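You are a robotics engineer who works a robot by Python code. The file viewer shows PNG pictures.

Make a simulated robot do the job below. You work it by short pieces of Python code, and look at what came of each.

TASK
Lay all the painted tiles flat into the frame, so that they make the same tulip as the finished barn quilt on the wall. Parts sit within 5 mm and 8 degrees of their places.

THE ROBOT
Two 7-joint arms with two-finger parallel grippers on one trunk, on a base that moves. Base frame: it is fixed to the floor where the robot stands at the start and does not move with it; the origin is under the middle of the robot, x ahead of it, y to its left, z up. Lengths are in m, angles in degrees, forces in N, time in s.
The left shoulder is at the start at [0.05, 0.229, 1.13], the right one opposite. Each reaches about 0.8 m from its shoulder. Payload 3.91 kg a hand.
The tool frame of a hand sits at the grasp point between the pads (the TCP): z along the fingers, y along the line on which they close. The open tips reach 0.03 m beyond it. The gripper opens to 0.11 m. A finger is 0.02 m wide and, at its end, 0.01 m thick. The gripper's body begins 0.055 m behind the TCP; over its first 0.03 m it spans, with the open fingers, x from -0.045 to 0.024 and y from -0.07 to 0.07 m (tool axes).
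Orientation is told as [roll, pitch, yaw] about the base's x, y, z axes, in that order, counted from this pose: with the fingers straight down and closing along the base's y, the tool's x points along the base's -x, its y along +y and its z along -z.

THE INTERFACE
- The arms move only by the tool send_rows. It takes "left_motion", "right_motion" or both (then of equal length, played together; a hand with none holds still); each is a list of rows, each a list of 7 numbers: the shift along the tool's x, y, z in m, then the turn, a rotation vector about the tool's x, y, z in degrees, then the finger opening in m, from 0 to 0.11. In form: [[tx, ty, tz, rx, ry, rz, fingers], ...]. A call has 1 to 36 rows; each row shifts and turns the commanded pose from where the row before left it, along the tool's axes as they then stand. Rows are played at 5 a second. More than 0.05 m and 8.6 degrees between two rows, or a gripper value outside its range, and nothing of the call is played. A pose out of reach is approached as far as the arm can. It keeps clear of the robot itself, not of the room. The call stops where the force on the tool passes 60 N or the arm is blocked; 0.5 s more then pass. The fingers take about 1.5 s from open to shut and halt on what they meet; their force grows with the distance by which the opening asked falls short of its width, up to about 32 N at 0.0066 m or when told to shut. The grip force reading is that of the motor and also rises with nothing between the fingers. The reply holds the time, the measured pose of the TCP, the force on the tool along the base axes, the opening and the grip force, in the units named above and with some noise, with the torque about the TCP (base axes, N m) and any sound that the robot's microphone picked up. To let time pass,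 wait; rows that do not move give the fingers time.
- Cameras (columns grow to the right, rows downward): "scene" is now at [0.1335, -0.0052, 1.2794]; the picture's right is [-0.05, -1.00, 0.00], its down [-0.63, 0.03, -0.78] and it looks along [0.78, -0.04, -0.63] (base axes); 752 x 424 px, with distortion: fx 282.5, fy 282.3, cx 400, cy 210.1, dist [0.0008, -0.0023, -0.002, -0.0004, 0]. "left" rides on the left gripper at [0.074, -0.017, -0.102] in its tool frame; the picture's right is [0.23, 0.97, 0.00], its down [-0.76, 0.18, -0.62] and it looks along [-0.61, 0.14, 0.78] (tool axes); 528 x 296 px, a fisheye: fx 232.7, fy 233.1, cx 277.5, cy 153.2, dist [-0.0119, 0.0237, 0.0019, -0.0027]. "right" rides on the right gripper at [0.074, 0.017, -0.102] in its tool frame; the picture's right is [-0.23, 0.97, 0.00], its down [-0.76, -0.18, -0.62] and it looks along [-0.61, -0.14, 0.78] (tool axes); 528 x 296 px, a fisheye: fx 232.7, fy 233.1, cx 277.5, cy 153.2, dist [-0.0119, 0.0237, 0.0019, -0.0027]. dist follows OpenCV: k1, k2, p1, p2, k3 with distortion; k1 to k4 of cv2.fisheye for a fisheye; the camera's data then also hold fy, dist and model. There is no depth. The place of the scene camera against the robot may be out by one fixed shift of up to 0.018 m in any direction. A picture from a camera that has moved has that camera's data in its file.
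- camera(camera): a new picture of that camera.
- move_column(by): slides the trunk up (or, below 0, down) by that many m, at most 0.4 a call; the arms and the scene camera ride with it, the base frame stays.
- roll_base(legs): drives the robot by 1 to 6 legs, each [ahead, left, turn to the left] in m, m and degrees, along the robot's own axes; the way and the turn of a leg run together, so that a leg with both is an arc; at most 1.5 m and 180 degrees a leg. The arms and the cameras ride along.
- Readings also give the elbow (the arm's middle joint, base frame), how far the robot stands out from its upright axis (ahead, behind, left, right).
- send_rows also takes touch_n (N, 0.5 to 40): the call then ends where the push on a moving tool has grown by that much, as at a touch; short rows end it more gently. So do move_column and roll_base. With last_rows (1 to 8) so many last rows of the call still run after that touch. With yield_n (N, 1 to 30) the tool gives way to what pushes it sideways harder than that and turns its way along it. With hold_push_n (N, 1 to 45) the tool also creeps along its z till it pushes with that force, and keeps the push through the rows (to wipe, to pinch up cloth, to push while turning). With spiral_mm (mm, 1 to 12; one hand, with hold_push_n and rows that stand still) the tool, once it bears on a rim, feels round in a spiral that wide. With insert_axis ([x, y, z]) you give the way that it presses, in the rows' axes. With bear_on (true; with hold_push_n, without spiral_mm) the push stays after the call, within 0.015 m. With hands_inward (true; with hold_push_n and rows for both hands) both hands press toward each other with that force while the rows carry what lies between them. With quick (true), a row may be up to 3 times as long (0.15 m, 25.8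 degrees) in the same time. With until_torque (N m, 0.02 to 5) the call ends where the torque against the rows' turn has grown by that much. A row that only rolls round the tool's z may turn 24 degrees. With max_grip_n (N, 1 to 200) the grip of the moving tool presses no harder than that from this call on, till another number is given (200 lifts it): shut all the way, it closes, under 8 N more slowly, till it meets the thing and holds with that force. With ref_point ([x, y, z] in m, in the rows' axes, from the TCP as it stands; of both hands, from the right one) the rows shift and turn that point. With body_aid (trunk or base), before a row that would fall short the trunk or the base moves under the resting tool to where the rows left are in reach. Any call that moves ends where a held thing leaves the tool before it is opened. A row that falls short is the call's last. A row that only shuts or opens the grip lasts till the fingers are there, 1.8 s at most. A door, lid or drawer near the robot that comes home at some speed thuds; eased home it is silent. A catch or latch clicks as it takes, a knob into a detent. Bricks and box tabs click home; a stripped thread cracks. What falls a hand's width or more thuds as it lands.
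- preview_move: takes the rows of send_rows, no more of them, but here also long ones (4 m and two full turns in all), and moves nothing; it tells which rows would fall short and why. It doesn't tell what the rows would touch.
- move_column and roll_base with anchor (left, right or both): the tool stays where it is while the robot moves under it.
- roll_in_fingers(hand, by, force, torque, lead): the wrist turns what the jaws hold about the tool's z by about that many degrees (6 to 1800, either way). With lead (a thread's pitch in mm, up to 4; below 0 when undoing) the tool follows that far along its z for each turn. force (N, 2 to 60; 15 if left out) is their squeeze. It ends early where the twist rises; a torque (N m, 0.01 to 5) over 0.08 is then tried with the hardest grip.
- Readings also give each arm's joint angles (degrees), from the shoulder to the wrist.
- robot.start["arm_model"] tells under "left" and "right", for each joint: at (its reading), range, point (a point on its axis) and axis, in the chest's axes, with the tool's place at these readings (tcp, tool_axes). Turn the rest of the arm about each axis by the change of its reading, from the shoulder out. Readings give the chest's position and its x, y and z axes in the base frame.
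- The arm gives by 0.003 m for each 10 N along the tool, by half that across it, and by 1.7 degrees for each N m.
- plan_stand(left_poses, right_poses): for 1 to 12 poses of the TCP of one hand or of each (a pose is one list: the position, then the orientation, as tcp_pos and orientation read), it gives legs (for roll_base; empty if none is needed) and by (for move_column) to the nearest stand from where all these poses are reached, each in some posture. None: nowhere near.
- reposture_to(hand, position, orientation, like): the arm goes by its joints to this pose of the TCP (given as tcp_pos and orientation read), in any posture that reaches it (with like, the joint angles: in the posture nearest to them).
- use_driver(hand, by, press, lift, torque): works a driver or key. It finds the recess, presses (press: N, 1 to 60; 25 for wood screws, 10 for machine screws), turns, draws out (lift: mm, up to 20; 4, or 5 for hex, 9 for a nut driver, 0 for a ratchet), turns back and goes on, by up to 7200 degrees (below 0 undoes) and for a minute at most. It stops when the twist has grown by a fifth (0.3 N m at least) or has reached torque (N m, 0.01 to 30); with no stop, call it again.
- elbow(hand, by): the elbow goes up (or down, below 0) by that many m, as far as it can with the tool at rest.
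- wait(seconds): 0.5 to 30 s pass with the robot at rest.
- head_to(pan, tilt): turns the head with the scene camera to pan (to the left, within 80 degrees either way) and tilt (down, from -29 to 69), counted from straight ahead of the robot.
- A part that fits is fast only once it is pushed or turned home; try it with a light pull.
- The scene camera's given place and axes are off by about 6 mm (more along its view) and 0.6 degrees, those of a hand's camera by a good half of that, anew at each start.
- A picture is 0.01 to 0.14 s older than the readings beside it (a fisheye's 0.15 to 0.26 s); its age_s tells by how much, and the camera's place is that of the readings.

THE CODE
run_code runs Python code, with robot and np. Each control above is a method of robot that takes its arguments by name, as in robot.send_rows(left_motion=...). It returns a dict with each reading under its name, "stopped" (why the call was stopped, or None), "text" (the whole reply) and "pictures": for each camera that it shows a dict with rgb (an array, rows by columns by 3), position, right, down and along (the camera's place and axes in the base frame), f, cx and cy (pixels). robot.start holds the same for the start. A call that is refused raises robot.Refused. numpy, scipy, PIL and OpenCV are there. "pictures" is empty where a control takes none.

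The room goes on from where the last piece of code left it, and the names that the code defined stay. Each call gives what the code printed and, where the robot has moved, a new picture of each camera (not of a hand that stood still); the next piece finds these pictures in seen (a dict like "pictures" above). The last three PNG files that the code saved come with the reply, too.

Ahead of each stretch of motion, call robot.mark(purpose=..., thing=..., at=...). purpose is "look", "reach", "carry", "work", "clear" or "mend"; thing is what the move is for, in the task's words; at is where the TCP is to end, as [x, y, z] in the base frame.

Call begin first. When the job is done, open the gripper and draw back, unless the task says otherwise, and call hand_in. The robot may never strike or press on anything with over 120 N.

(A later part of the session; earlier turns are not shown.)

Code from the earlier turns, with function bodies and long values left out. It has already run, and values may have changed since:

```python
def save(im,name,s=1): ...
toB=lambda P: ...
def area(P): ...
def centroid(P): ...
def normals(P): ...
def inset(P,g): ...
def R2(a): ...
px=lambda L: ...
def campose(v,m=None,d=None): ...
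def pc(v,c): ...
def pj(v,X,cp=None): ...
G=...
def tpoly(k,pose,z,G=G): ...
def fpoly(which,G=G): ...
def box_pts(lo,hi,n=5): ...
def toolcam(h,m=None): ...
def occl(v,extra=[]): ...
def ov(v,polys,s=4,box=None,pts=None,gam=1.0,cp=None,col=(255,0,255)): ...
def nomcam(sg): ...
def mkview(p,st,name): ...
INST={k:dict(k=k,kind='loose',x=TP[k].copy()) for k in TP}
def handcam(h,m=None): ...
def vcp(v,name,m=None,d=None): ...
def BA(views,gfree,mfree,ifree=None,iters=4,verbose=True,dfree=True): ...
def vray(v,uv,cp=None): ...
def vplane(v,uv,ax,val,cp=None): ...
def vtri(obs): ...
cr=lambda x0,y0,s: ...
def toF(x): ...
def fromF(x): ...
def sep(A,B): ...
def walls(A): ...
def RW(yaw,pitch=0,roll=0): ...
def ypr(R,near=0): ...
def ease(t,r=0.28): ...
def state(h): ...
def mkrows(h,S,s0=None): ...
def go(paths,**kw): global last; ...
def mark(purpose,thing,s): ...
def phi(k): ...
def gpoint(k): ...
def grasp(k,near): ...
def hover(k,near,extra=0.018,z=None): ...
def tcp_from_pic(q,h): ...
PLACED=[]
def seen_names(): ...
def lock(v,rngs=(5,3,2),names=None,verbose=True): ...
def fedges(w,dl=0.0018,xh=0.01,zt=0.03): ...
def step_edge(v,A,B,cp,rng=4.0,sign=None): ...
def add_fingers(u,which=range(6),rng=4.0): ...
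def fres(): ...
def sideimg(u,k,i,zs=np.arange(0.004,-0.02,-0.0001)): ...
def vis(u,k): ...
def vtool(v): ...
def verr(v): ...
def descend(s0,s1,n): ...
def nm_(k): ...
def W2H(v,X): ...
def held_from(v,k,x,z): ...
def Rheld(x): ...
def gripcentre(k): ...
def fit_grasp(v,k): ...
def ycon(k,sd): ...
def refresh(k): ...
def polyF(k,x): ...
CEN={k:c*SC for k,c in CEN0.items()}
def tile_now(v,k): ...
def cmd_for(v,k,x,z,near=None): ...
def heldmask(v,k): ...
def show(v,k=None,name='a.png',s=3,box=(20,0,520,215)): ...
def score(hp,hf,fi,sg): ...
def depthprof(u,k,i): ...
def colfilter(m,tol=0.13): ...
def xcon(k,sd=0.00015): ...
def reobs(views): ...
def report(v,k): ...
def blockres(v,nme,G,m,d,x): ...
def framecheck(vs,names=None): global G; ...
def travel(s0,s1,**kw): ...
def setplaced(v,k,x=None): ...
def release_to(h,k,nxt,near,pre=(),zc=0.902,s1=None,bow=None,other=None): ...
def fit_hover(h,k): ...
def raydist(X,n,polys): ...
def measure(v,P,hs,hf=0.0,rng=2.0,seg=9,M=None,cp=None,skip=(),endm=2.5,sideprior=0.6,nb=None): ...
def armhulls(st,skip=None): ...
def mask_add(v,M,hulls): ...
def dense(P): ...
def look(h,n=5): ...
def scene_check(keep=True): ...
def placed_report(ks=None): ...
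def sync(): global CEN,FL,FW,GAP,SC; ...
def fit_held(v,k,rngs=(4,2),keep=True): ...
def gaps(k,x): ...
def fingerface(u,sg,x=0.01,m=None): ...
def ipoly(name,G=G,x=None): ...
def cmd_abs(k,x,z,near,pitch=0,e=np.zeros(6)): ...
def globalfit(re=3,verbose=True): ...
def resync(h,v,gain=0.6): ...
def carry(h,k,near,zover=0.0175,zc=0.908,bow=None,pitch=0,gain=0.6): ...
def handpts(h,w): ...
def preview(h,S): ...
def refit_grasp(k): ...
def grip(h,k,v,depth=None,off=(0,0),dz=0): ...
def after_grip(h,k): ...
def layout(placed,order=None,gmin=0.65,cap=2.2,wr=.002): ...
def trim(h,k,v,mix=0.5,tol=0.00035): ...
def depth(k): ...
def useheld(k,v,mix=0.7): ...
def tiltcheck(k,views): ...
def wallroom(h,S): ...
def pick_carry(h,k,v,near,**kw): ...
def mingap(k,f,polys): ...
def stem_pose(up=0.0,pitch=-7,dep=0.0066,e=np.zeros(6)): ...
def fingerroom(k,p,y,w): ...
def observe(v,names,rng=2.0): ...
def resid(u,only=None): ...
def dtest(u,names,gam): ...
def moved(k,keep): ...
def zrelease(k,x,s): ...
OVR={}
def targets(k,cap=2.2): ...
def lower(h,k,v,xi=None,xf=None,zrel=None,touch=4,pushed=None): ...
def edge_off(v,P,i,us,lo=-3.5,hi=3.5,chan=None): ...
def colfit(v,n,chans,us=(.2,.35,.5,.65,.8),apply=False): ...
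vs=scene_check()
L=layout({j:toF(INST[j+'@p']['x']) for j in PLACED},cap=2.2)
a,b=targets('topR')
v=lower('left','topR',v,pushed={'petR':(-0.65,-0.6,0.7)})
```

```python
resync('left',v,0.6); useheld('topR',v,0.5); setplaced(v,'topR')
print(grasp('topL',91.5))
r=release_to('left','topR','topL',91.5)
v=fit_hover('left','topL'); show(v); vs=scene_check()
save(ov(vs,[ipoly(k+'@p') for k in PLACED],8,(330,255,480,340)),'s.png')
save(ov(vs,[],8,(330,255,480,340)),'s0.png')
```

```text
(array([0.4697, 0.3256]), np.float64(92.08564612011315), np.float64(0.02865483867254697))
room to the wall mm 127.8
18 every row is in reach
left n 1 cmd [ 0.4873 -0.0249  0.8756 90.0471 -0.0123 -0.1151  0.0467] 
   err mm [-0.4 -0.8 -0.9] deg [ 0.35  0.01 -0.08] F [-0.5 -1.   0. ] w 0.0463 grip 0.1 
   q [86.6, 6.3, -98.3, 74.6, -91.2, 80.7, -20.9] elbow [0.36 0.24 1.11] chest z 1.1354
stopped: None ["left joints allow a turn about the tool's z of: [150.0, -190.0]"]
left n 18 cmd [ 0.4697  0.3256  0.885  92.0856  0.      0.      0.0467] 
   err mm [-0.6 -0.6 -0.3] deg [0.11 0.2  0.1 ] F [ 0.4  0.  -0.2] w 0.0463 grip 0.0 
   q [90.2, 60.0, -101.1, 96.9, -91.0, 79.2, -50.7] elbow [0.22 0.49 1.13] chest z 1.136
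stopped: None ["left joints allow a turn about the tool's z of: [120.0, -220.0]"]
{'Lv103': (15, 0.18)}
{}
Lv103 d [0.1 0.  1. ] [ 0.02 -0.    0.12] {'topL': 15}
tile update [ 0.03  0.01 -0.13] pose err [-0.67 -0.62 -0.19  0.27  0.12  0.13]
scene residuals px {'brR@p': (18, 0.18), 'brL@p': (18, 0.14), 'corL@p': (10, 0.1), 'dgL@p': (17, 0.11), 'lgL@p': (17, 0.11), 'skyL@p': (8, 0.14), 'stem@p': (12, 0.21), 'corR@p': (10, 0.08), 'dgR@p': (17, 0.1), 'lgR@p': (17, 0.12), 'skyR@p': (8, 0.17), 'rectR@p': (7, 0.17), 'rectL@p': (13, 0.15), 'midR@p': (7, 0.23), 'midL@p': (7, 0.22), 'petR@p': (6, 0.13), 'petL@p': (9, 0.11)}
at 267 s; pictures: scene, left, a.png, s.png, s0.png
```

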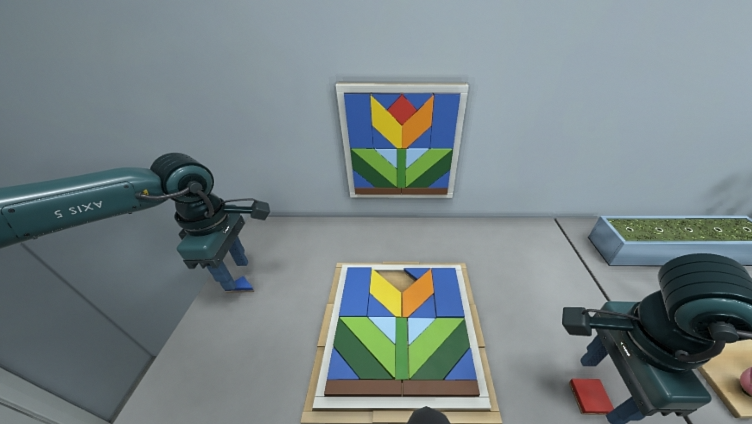

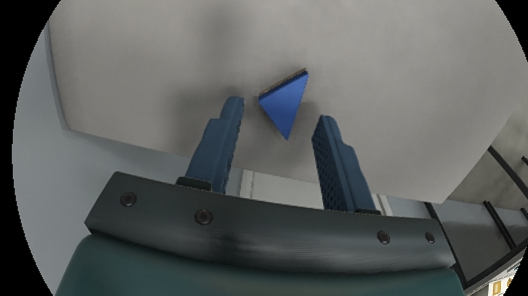

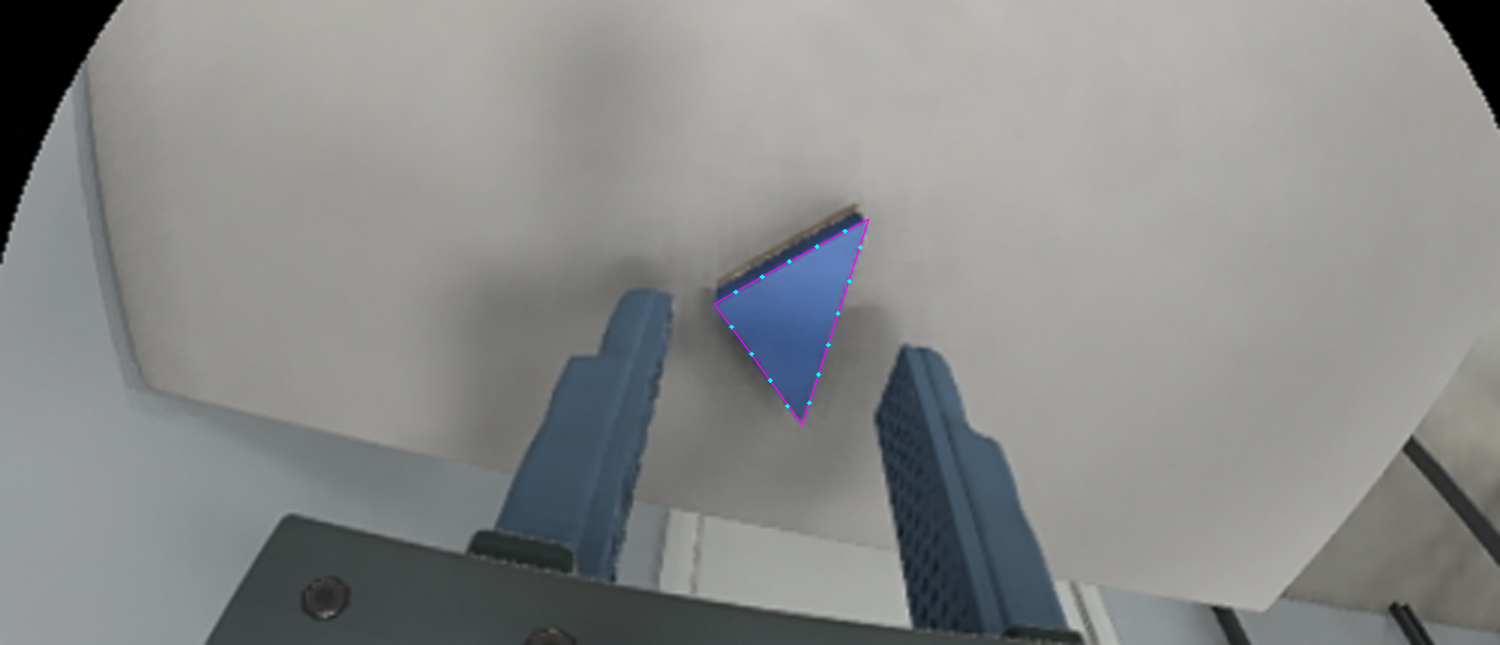

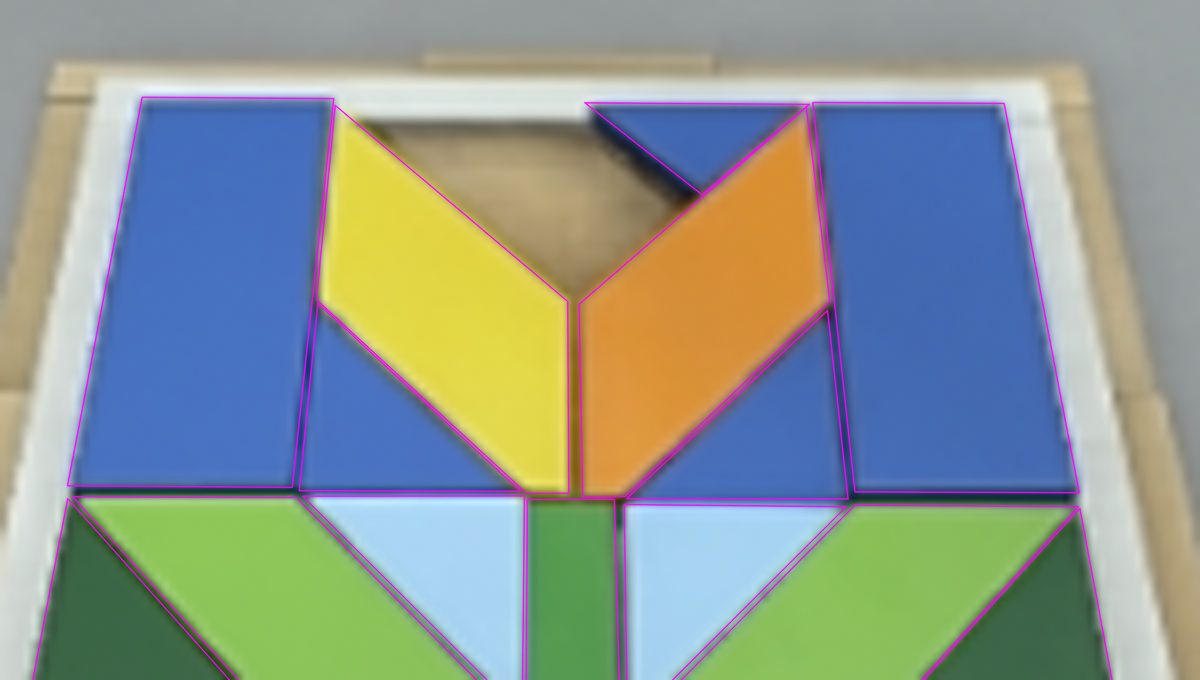

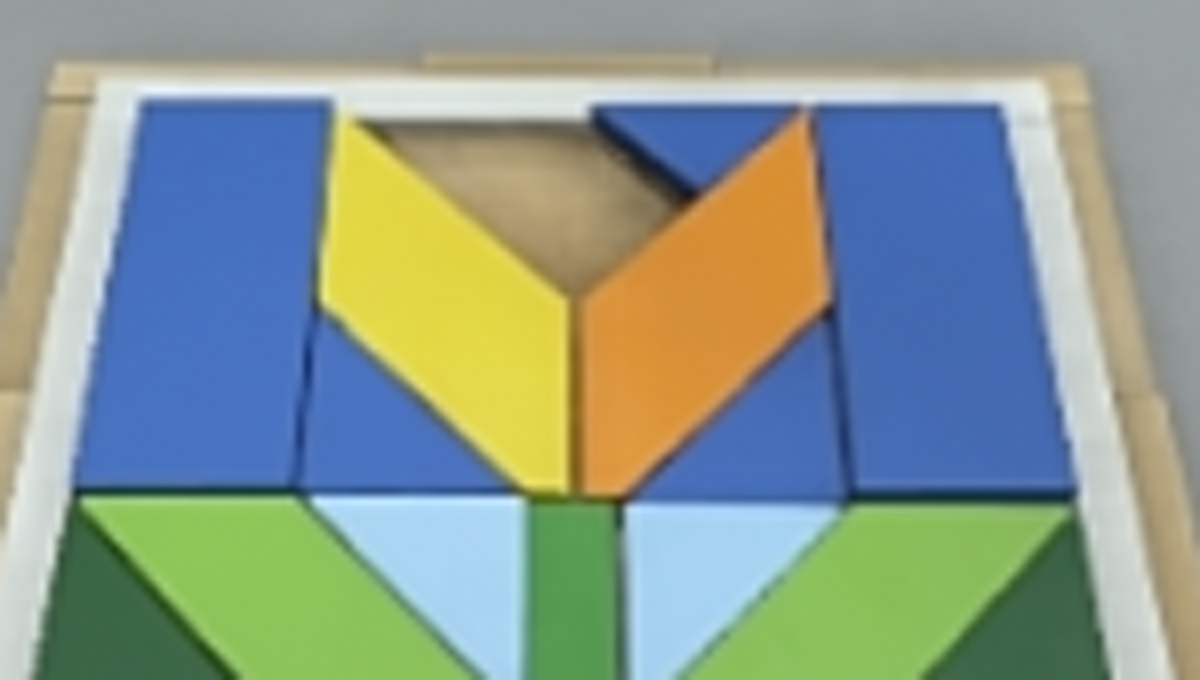

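```python
globalfit(verbose=False); placed_report(['rectL','rectR','midR','midL','petR','petL','topR'])
OVR['topL']=((-0.3,-1.0),(-0.2,1.6))
a,b=targets('topL'); gaps('topL',a); gaps('topL',b)
s_=state('left'); e_=np.r_[0.487,0.038,0.885,270,0,0,s_[6]]; S_=travel(s_,e_,zc=0.908); print(len(S_),preview('left',S_))
resync('left',v,0.5); v=pick_carry('left','topL',v,270,gain=0.5)
```

```text
fit 13.9s
   rectL off mm [0.81 0.59] deg -0.18
   rectR off mm [ 0.06 -0.63] deg -0.06
   midR off mm [-1.56  0.01] deg 0.11
   midL off mm [-0.03  0.33] deg 0.08
   petR off mm [-0.94 -0.82] deg 0.68
   petL off mm [-0.56  0.76] deg 0.23
   topR off mm [-0.42 -1.69] deg -0.24
target topL [ 0.24  0.26 -1.01 -1.12  2.2 ] tight later {'red': 1.8}
gaps mm {'far': 1.5, 'rectL': 3.3, 'petL': 2.6, 'topR': 2.4}
gaps mm {'far': 1.4, 'rectL': 0.7, 'petL': 0.9, 'topR': 4.3}
room to the wall mm 106.3
33 every row is in reach
step [  0.7   0.4 -26.2] -0.27 width 0.0287 wall 165.0
left n 7 cmd [ 0.4701  0.3258  0.8584 91.9014  0.0678  0.0701  0.    ] 
   err mm [0.3 0.4 0.1] deg [-0.    0.03  0.23] F [0.  0.5 0.2] w 0.0283 grip 15.4 
   q [87.2, 59.1, -101.9, 95.6, -92.7, 76.0, -51.2] elbow [0.23 0.48 1.12] chest z 1.136
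stopped: None ["left joints allow a turn about the tool's z of: [120.0, -220.0]"]
{}
{}
Lv105 d [0. 0. 0.] [0. 0. 0.] {}
shift by grip [-0.22  1.2  -0.07] edges [5 3 1] rms 0.11
grip centre mm [  0.41  -0.07 -22.92] angle -0.05 tilt [-0.24 -0.1 ] pose err [-0.56  0.58 -0.66  0.05  0.03  0.17]
grip centre [  0.04  -0.09 -22.34] depth 7.66 sd z 0.5 shift [-0.16  0.05 -0.08] pose err [-0.54 -0.19 -1.25  0.06  0.06  0.16]
target topL [ 0.24  0.26 -1.01 -1.12  2.2 ] tight later {'red': 1.8}
room to the wall mm 106.4
33 every row is in reach
left n 33 cmd [  0.4868   0.0365   0.8841 270.3211   0.       0.       0.    ] 
   err mm [-0.9 -0.1  0.5] deg [-0.32  0.1   0.1 ] F [-0.9  0.5 -0.5] w 0.0283 grip 15.4 
   q [89.3, 17.1, -100.0, 84.2, -89.7, 79.8, 157.2] elbow [0.35 0.3  1.13] chest z 1.1355
stopped: None ["left joints allow a turn about the tool's z of: [330.0, -10.0]"]
{'Lv106': (171, 0.21)}
{}
Lv106 d [ 0.8 -0.2 -0.4] [ 0.08  0.27 -0.05] {'brR@p': 12, 'brL@p': 5, 'dgL@p': 12, 'lgL@p': 18, 'skyL@p': 12, 'stem@p': 12, 'corR@p': 2, 'dgR@p': 7, 'lgR@p': 9, 'skyR@p': 9, 'rectL@p': 19, 'midR@p': 5, 'midL@p': 15, 'petR@p': 8, 'petL@p': 17, 'topR@p': 2, 'fo': 7}
in hand change [ 0.04  0.03  0.82  0.05 -0.04 -0.08] edges [5 3 1] rms 0.26
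neighbours moved by {'brL@p': [-0.2, -0.2, -0.0], 'dgL@p': [-0.2, -0.2, 0.1], 'skyL@p': [-0.3, 0.0, 0.0], 'stem@p': [0.5, 0.1, -0.0], 'corR@p': [0.1, -0.2, 0.1], 'dgR@p': [0.1, -0.2, 0.0], 'lgR@p': [-0.2, 0.1, 0.0], 'skyR@p': [-0.2, 0.0, 0.1], 'rectL@p': [-0.1, 0.1, 0.2], 'midL@p': [-0.2, -0.0, 0.0], 'petL@p': [-0.2, 0.1, 0.0], 'topR@p': [0.2, -0.1, -0.0]}
tile off nominal mm [-1.15 -0.91] deg -0.29 over seat 18.1 tilt [0.24 0.04] pose err [-0.85  0.07  0.07 -0.29  0.09 -0.01]
gaps mm {'far': 2.2, 'rectL': 3.5, 'petL': 2.1, 'topR': 3.4}
at 277 s; pictures: scene, left, g.png, a.png
```

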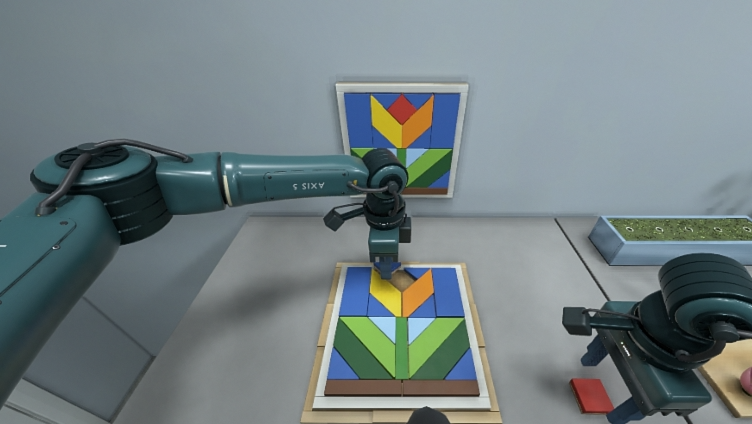

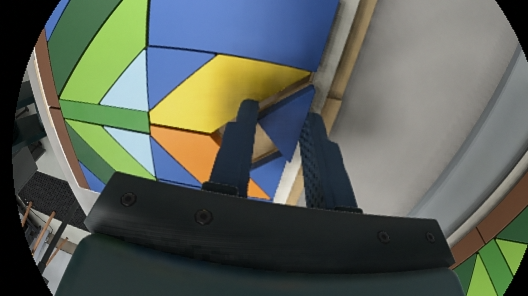

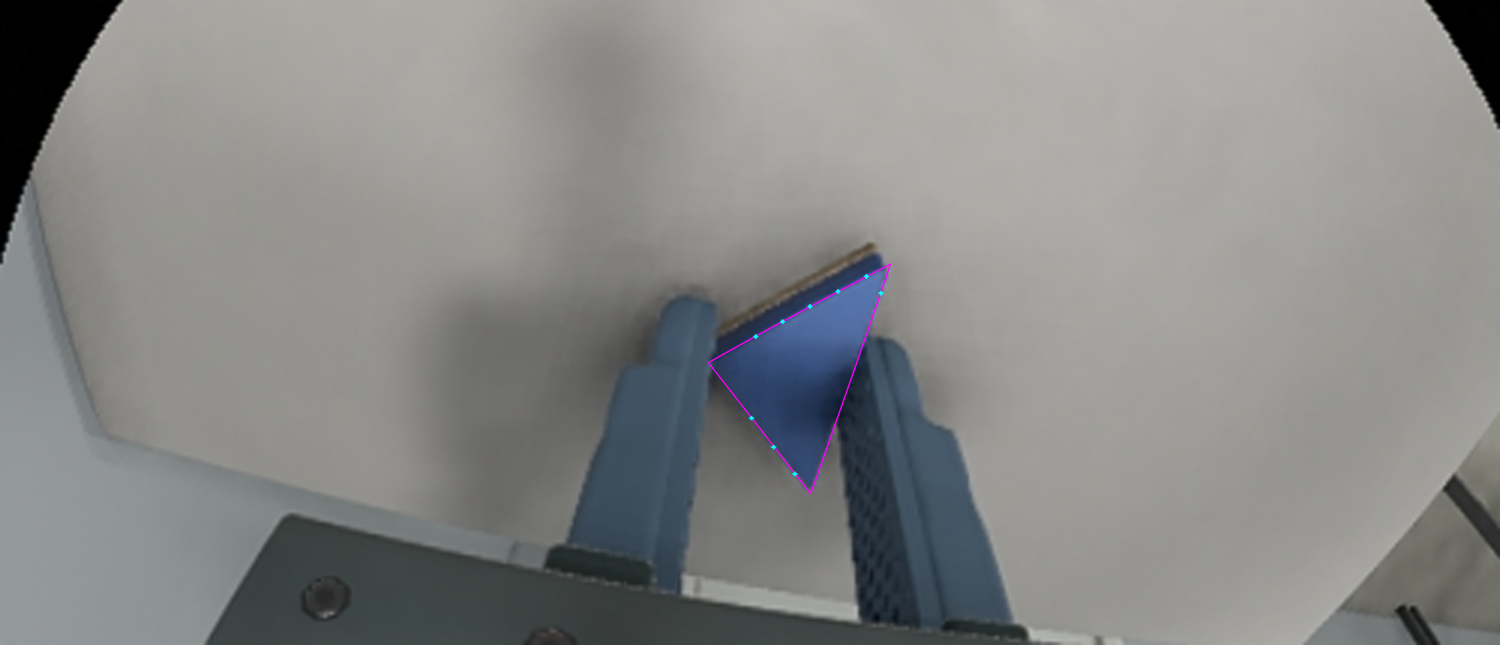

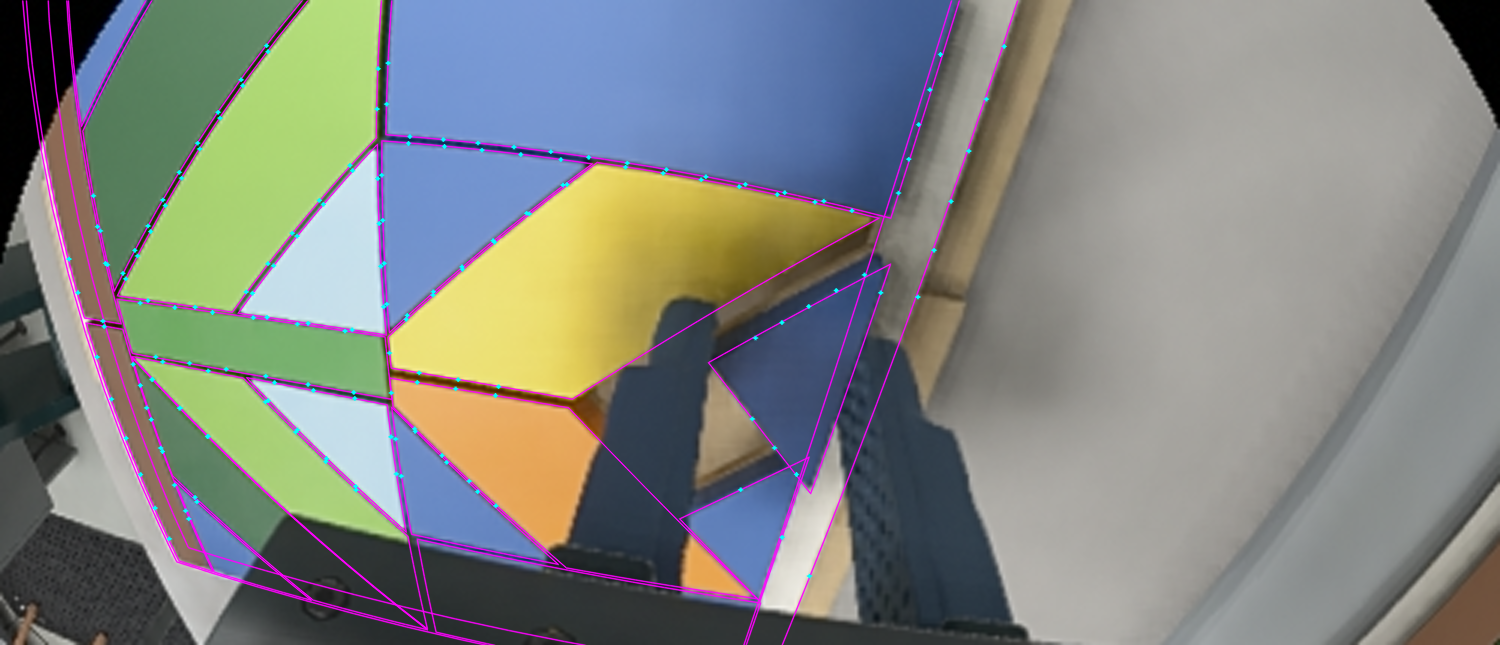

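```python
useheld('topL',v,0.2)
v=lower('left','topL',v)
```

```text
target topL [ 0.21  0.37 -0.99 -0.88  2.2 ] tight later {'red': 1.8}
release height 9.2 correction [ 0.85 -0.08 -0.4   0.13]
left n 11 cmd [  0.4877   0.039    0.8752 270.4464   0.       0.       0.    ] 
   err mm [-0.2 -1.8  0.5] deg [0.05 0.1  0.1 ] F [-0.3  0.6 -1. ] w 0.0283 grip 15.4 
   q [88.5, 17.0, -100.4, 83.5, -90.3, 79.1, 157.3] elbow [0.35 0.3  1.12] chest z 1.1355
stopped: None ["left joints allow a turn about the tool's z of: [320.0, -10.0]"]
{'Lv107': (173, 0.16)}
{}
Lv107 d [1.1 1.1 0.3] [-0.02  0.19  0.01] {'brR@p': 13, 'brL@p': 4, 'dgL@p': 11, 'lgL@p': 19, 'skyL@p': 13, 'stem@p': 12, 'corR@p': 2, 'dgR@p': 7, 'lgR@p': 7, 'skyR@p': 8, 'rectL@p': 20, 'midR@p': 5, 'midL@p': 16, 'petR@p': 8, 'petL@p': 18, 'topR@p': 4, 'fo': 6}
in hand change [ 0.08  0.05  0.71  0.01 -0.02 -0.06] edges [5 3 1] rms 0.49
neighbours moved by {}
tile off nominal mm [0.56 0.32] deg 0.38 over seat 9.3 tilt [0.22 0.08] pose err [-0.1  -1.23  0.26  0.09  0.06  0.03]
gaps mm {'far': 0.5, 'rectL': 2.2, 'petL': 2.6, 'topR': 4.1}
at 279 s; pictures: scene, left, a.png
```

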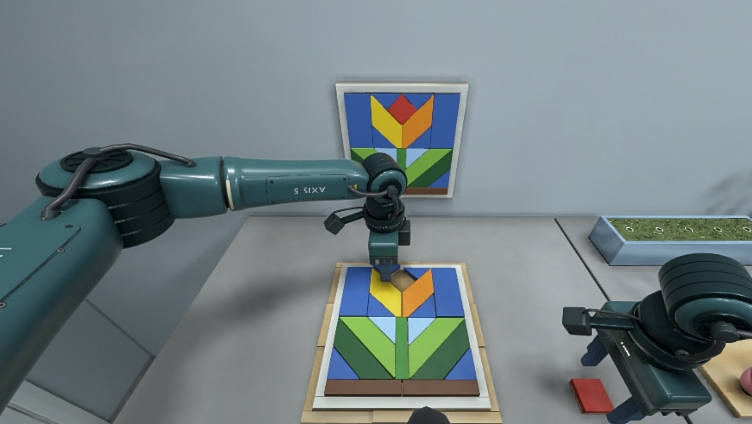

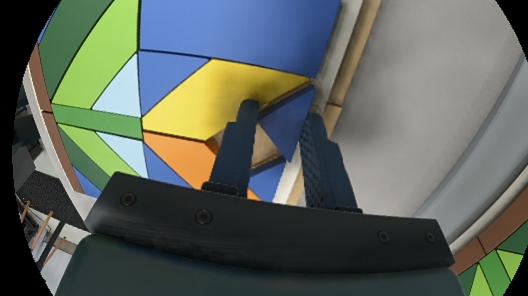

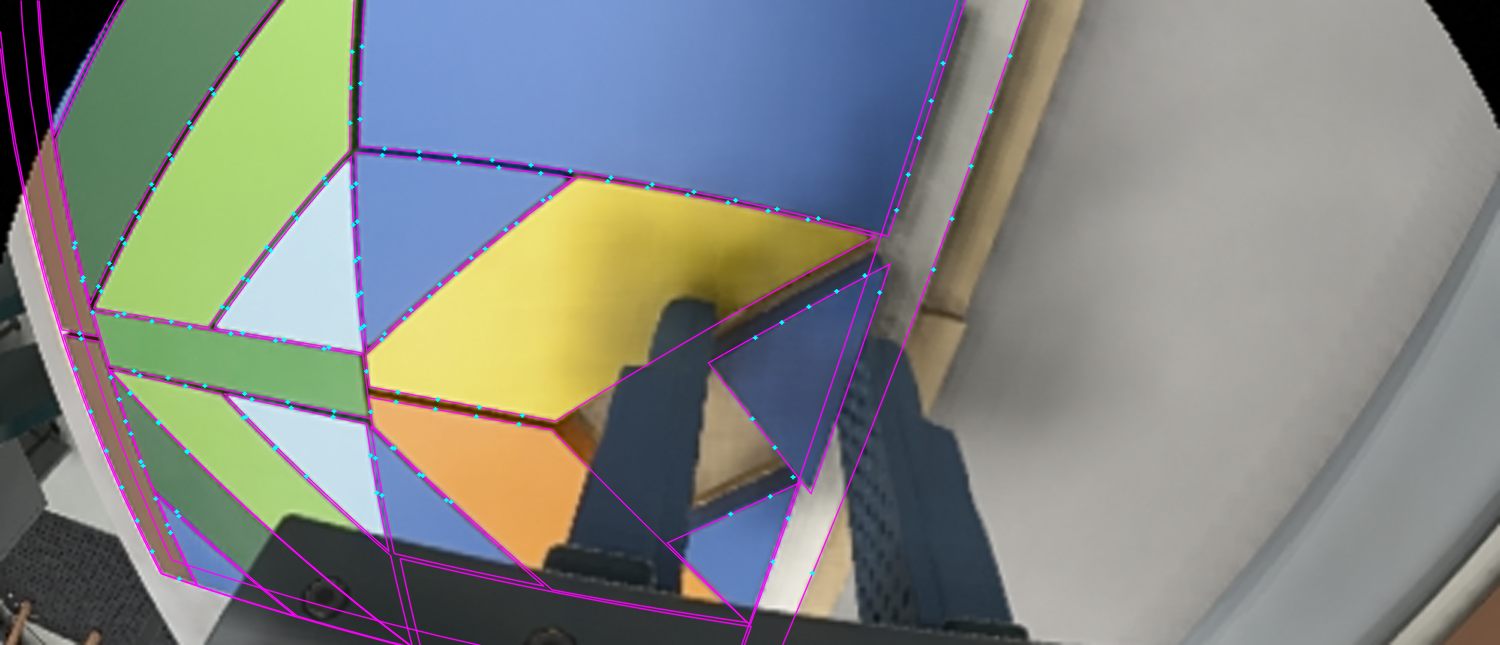

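```python
resync('left',v,0.6)
xf=fromF(np.r_[CEN['topL']+np.array([-0.45,1.7])/1e3,0]); s0=state('left'); s1=cmd_for(v,'topL',xf,G['zq']+0.0088); print(np.round((s1-s0)[:4]*[1e3,1e3,1e3,1],2))
mark('carry',nm_('topL'),s1); r=go({'left':[(s0+s1)/2,s1,s1,s1]},touch_n=4)
zr_=v['zrel']; v=look('left'); v['xf']=xf; v['zrel']=zr_; fit_held(v,'topL'); show(v,'topL')
```

```text
[-1.01  1.41 -0.55 -0.38]
left n 4 cmd [  0.4866   0.0397   0.8748 270.1207   0.0386   0.0155   0.    ] 
   err mm [ 0.8 -0.2  0.1] deg [-0.12  0.06  0.08] F [-0.6  0.  -0.9] w 0.0283 grip 15.6 
   q [88.4, 17.3, -100.5, 83.8, -90.4, 79.0, 156.7] elbow [0.35 0.3  1.12] chest z 1.1355
stopped: None ["left joints allow a turn about the tool's z of: [320.0, -10.0]"]
{'Lv108': (169, 0.14)}
{}
Lv108 d [0.3 0.5 0.3] [ 0.02  0.16 -0.07] {'brR@p': 13, 'brL@p': 5, 'dgL@p': 11, 'lgL@p': 21, 'skyL@p': 12, 'stem@p': 12, 'corR@p': 2, 'dgR@p': 7, 'lgR@p': 7, 'skyR@p': 6, 'rectL@p': 20, 'midR@p': 3, 'midL@p': 16, 'petR@p': 8, 'petL@p': 17, 'topR@p': 3, 'fo': 6}
in hand change [ 0.11  0.02  0.61  0.01 -0.02 -0.07] edges [5 3 1] rms 0.26
neighbours moved by {}
tile off nominal mm [-0.09  2.3 ] deg -0.11 over seat 8.7 tilt [0.18 0.1 ] pose err [ 0.31  0.12  0.05 -0.08  0.01  0.04]
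gaps mm {'far': 1.2, 'rectL': 0.4, 'petL': 0.7, 'topR': 4.9}
at 280 s; pictures: scene, a.png
```

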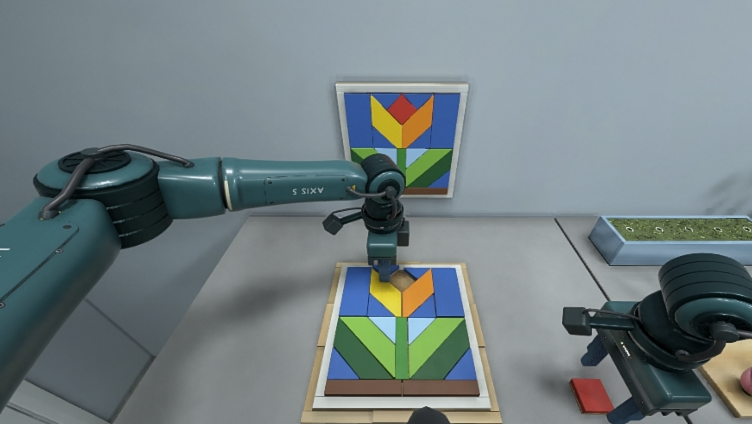

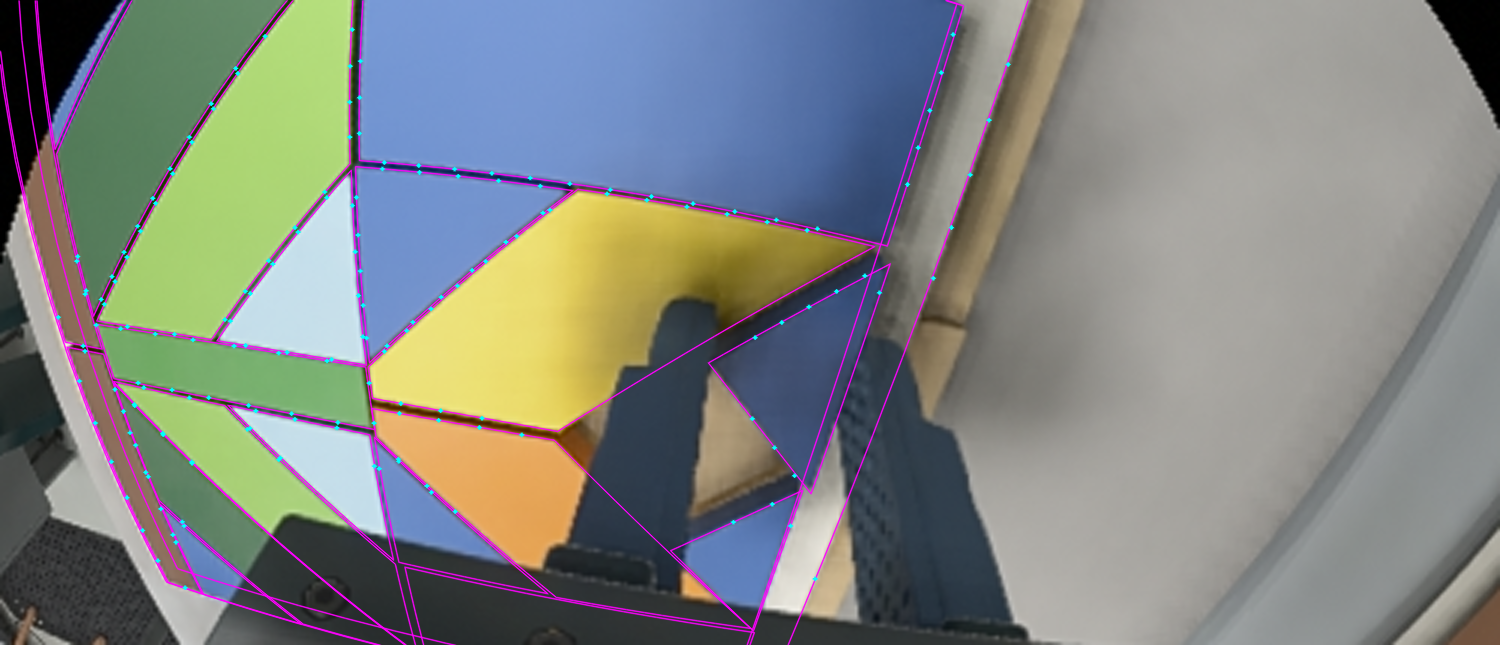

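```python
resync('left',v,0.6); setplaced(v,'topL')
s1=np.r_[0.44,0.31,0.95,270,0,0,0.0467]
S=release_to('left','topL',None,None,s1=s1,zc=0.93,other=True)
mark('clear',nm_('topL'),s1); r=go({'left':S})
vs=scene_check(); vl=look('left'); 
save(ov(vs,[ipoly(k+'@p') for k in PLACED],8,(330,255,480,340)),'s.png')
save(ov(vs,[],8,(330,255,480,340)),'s0.png')
v=fit_hover('right','red'); show(v)
```

```text
room to the wall mm 128.2
15 every row is in reach
left n 1 cmd [  0.4868   0.0397   0.8748 270.0749   0.044    0.0415   0.0467] 
   err mm [ 0.6 -0.2 -0. ] deg [-0.07  0.06  0.06] F [-0.4  0.5 -0.8] w 0.0464 grip 0.0 
   q [88.4, 17.3, -100.5, 83.8, -90.5, 79.0, 156.8] elbow [0.35 0.3  1.12] chest z 1.1355
stopped: None ["left joints allow a turn about the tool's z of: [320.0, -10.0]"]
left n 15 cmd [  0.44     0.31     0.95   270.       0.       0.       0.0467] 
   err mm [-0.8  0.9 -0.5] deg [0.  0.1 0.1] F [ 0.3 -0.2 -0.4] w 0.0464 grip 0.1 
   q [98.6, 63.6, -99.6, 106.3, -87.0, 87.1, 132.4] elbow [0.21 0.5  1.15] chest z 1.1342
stopped: None ["left joints allow a turn about the tool's z of: [300.0, -40.0]"]
scene residuals px {'brR@p': (18, 0.19), 'brL@p': (18, 0.2), 'corL@p': (10, 0.07), 'dgL@p': (17, 0.1), 'lgL@p': (17, 0.13), 'skyL@p': (8, 0.09), 'stem@p': (12, 0.19), 'corR@p': (10, 0.1), 'dgR@p': (17, 0.15), 'lgR@p': (17, 0.05), 'skyR@p': (8, 0.12), 'rectR@p': (4, 0.13), 'rectL@p': (7, 0.15), 'midR@p': (7, 0.14), 'midL@p': (7, 0.11), 'petR@p': (4, 0.12), 'petL@p': (5, 0.07)}
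{'Rv111': (17, 0.16)}
{}
Rv111 d [ 0.1 -0.1 -0.1] [-0.07 -0.01  0.05] {'red': 17}
tile update [ 0.   -0.01 -0.15] pose err [-0.52 -2.28 -0.88  0.21 -0.07  0.09]
at 284 s; pictures: scene, left, s.png, s0.png, a.png
```

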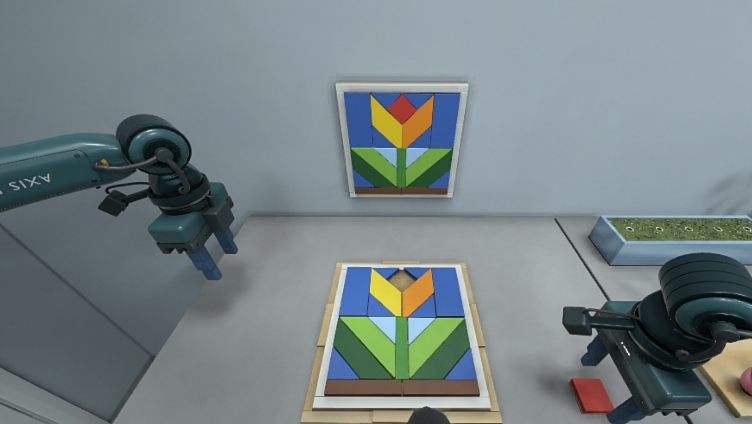

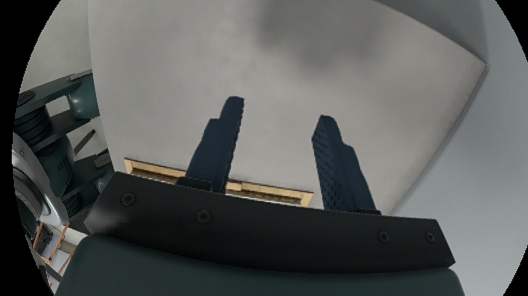

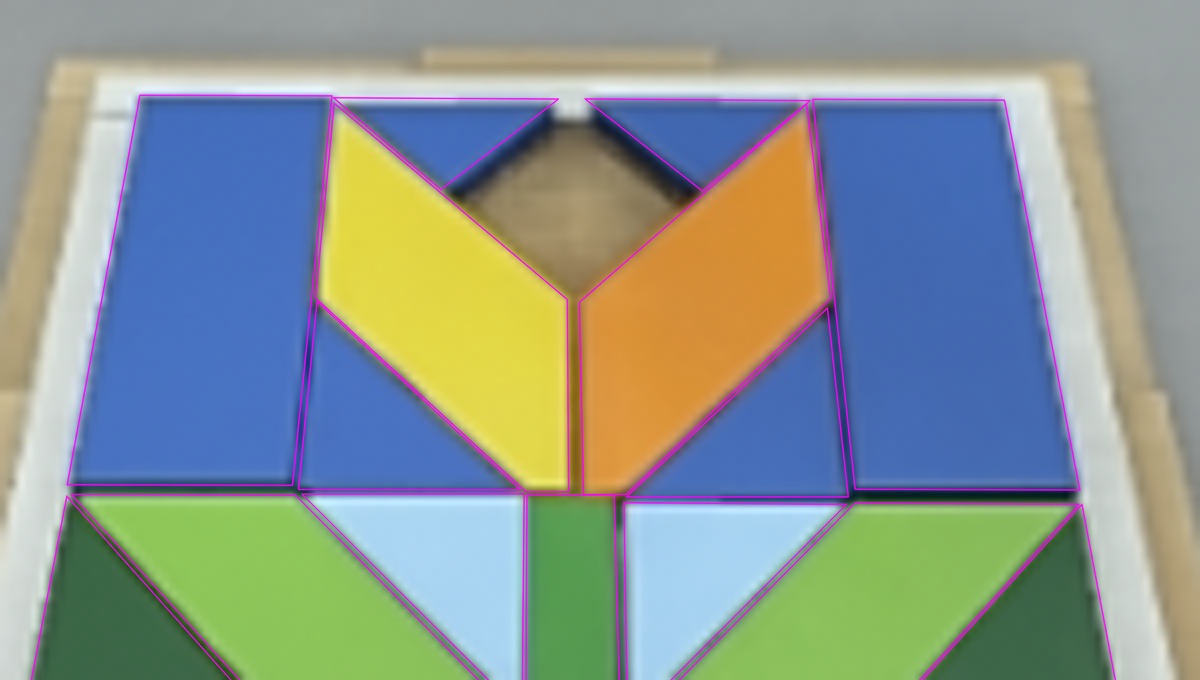

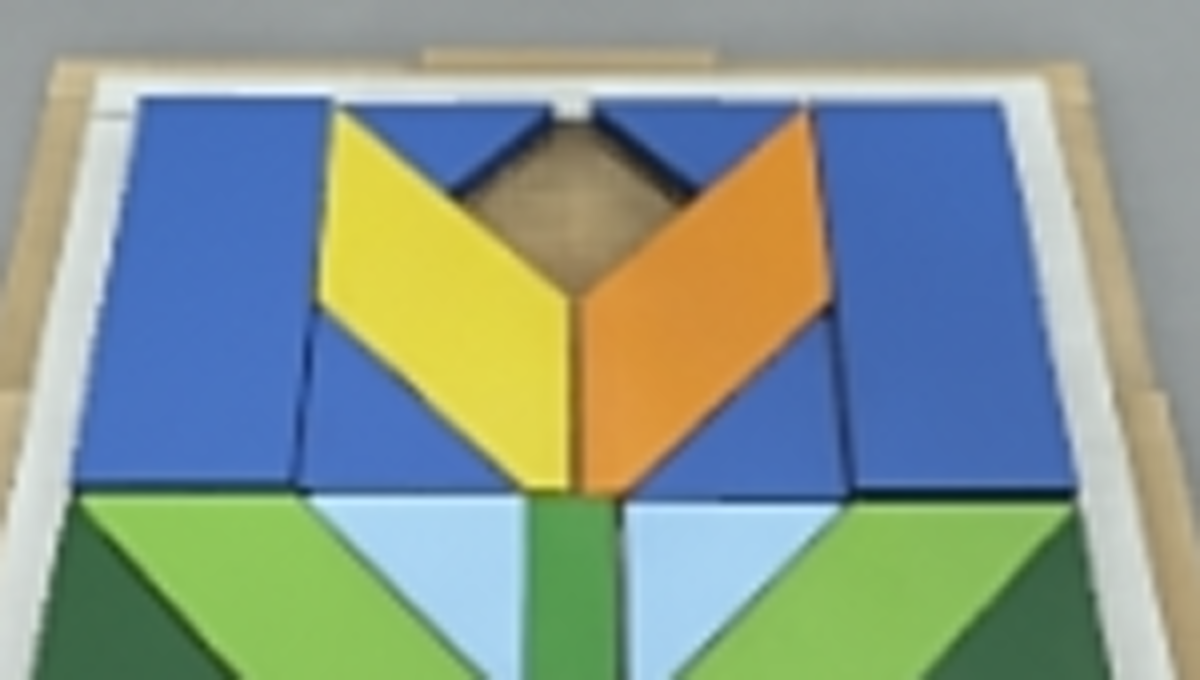

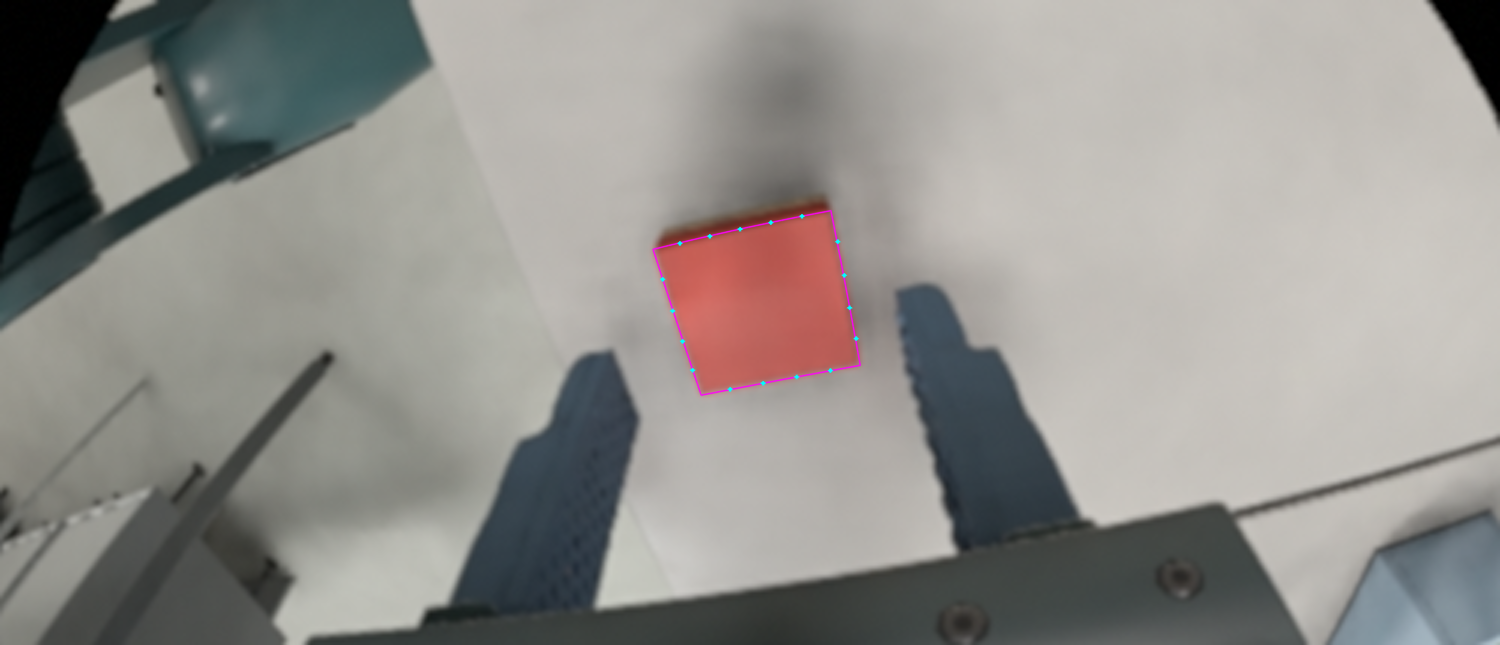

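```python
globalfit(verbose=False); placed_report(['rectL','rectR','petR','petL','topR','topL'])
for n in ['topL@p','topR@p','rectL@p','rectR@p']:
    P=ipoly(n); print(n,np.round(P[:,:2]*1e3,1).tolist())
    for i in range(len(P)):
        a_,b_=P[i],P[(i+1)%len(P)]
        if a_[0]>0.495 and b_[0]>0.495: print('  far edge',np.array(edge_off(vs,P,i,[.3,.4,.5,.6,.7],lo=-2.2,hi=2.2,chan=(-1,0,0))))
P=ipoly('topL@p'); print('L inner',np.array(edge_off(vs,P,1,[.3,.5,.7],lo=-2,hi=1.2,chan=(0,0,1))),'L petal',np.array(edge_off(vs,P,0,[.3,.5,.7],lo=-2,hi=2,chan=(-1,0,1))))
P=ipoly('topR@p'); print('R inner',np.array(edge_off(vs,P,0,[.3,.5,.7],lo=-2,hi=1.2,chan=(0,0,1))),'R petal',np.array(edge_off(vs,P,1,[.3,.5,.7],lo=-2,hi=2,chan=(-1,0,1))))
a,b=targets('red'); gaps('red',a); gaps('red',b)
```

```text
fit 24.8s
   rectL off mm [0.69 0.61] deg -0.06
   rectR off mm [ 0.04 -0.6 ] deg -0.05
   petR off mm [-0.97 -0.85] deg 0.79
   petL off mm [-0.78  0.81] deg 0.27
   topR off mm [-0.19 -1.76] deg -0.29
   topL off mm [-0.12  2.32] deg -0.11
topL@p [[501.2, 68.5], [472.5, 39.7], [501.3, 11.1]]
  far edge [-0.94 -1.03 -1.38 -1.47 -1.49]
topR@p [[501.5, 4.3], [472.7, -24.4], [501.4, -53.1]]
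  far edge [-0.09  0.41  0.76  0.69  0.64]
rectL@p [[392.6, 117.3], [392.8, 68.3], [501.9, 68.7], [501.7, 117.6]]
  far edge [-0.11 -0.13 -0.08 -0.02 -0.05]
rectR@p [[502.0, -102.9], [501.8, -53.9], [392.7, -54.3], [392.9, -103.3]]
  far edge [-0.06 -0.09 -0.15 -0.22 -0.23]
L inner [0.74 0.7  0.82] L petal [0.49 0.26 0.23]
R inner [-0.09 -0.2  -0.14] R petal [0.37 0.28 0.39]
target red [-0.25  0.   -0.42  0.01  1.84] tight later {}
gaps mm {'far': 1.8, 'petR': 1.8, 'petL': 1.8, 'topR': 2.5, 'topL': 2.9}
gaps mm {'far': 1.7, 'petR': 2.0, 'petL': 2.0, 'topR': 2.3, 'topL': 2.8}
at 284 s; pictures: none, as the robot has not moved
```

```python
INST['topL@p']['x']=INST['topL@p']['x']+np.array([-.00095,-.00045,0]); INST['topL@p']['prior']=(INST['topL@p']['x'].copy(),np.array([.0007,.0007,1.]))
a,b=targets('red'); gaps('red',a); gaps('red',b)
resync('right',v,0.5); v=pick_carry('right','red',v,-135,gain=0.5)
```

```text
target red [-0.25  0.   -0.42  0.01  1.84] tight later {}
gaps mm {'far': 1.8, 'petR': 1.8, 'petL': 1.8, 'topR': 2.5, 'topL': 1.9}
gaps mm {'far': 1.7, 'petR': 2.0, 'petL': 2.0, 'topR': 2.3, 'topL': 1.8}
step [  0.4   2.1 -26.1] -0.23 width 0.0413 wall 359.9
right n 7 cmd [  0.2758  -0.2682   0.8585 -90.8537  -0.0071   0.04     0.    ] 
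   err mm [ 0.4 -1.   0.9] deg [-0.25  0.11  0.06] F [-0.2  0.9 -0.4] w 0.0411 grip 15.5 
   q [82.5, 76.9, -104.4, 140.4, -108.1, 77.7, -23.2] elbow [ 0.14 -0.53  1.12] chest z 1.1342
stopped: None ["right joints allow a turn about the tool's z of: [190.0, -150.0]"]
{}
{}
Rv112 d [0. 0. 0.] [0. 0. 0.] {}
shift by grip [-0.16 -0.93  0.  ] edges [0 5 0 6] rms 0.11
grip centre mm [  1.13  -0.18 -24.59] angle 0.28 tilt [-0.09 -0.04] pose err [-0.26 -0.96  0.98 -0.2   0.05  0.05]
grip centre [  0.67   0.   -23.88] depth 6.12 sd z 0.35 shift [ 0.04 -0.03  0.01] pose err [-0.25 -0.53  0.27 -0.2   0.07  0.05]
target red [-0.25  0.   -0.42  0.01  1.84] tight later {}
room to the wall mm 98.8
18 every row is in reach
right n 18 cmd [   0.472     0.0078    0.8857 -135.0393    0.        0.        0.    ] 
   err mm [-1.   0.4 -0.3] deg [-0.06 -0.2  -0.1 ] F [-0.3 -0.2  0.2] w 0.0411 grip 15.6 
   q [84.8, 10.8, -93.6, 81.8, -94.3, 84.9, 26.3] elbow [ 0.36 -0.27  1.1 ] chest z 1.133
stopped: None ["right joints allow a turn about the tool's z of: [140.0, -190.0]"]
{'Rv113': (110, 0.26)}
{}
Rv113 d [-0.4 -0.7  0.1] [ 0.15 -0.36 -0.09] {'corL@p': 3, 'dgL@p': 9, 'lgL@p': 9, 'skyL@p': 1, 'rectR@p': 4, 'rectL@p': 25, 'midR@p': 4, 'midL@p': 5, 'petR@p': 3, 'petL@p': 10, 'topR@p': 1, 'topL@p': 9, 'fo': 27}
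in hand change [-0.15  0.   -0.07  0.06  0.01 -0.08] edges [0 5 0 5] rms 0.08
neighbours moved by {'corL@p': [0.2, -0.1, -0.1], 'dgL@p': [-0.1, -0.2, 0.1], 'lgL@p': [0.0, 0.0, 0.2], 'skyL@p': [-0.3, -0.1, -0.0], 'topR@p': [0.1, -0.0, 0.2], 'topL@p': [0.6, 0.5, -0.4]}
tile off nominal mm [-1.71  0.71] deg -0.04 over seat 17.3 tilt [0.22 0.01] pose err [-1.25  0.71 -0.7  -0.04 -0.1  -0.05]
gaps mm {'far': 3.1, 'petR': 1.5, 'petL': 0.4, 'topR': 4.0, 'topL': 3.0}
at 291 s; pictures: scene, right, g.png, a.png
```

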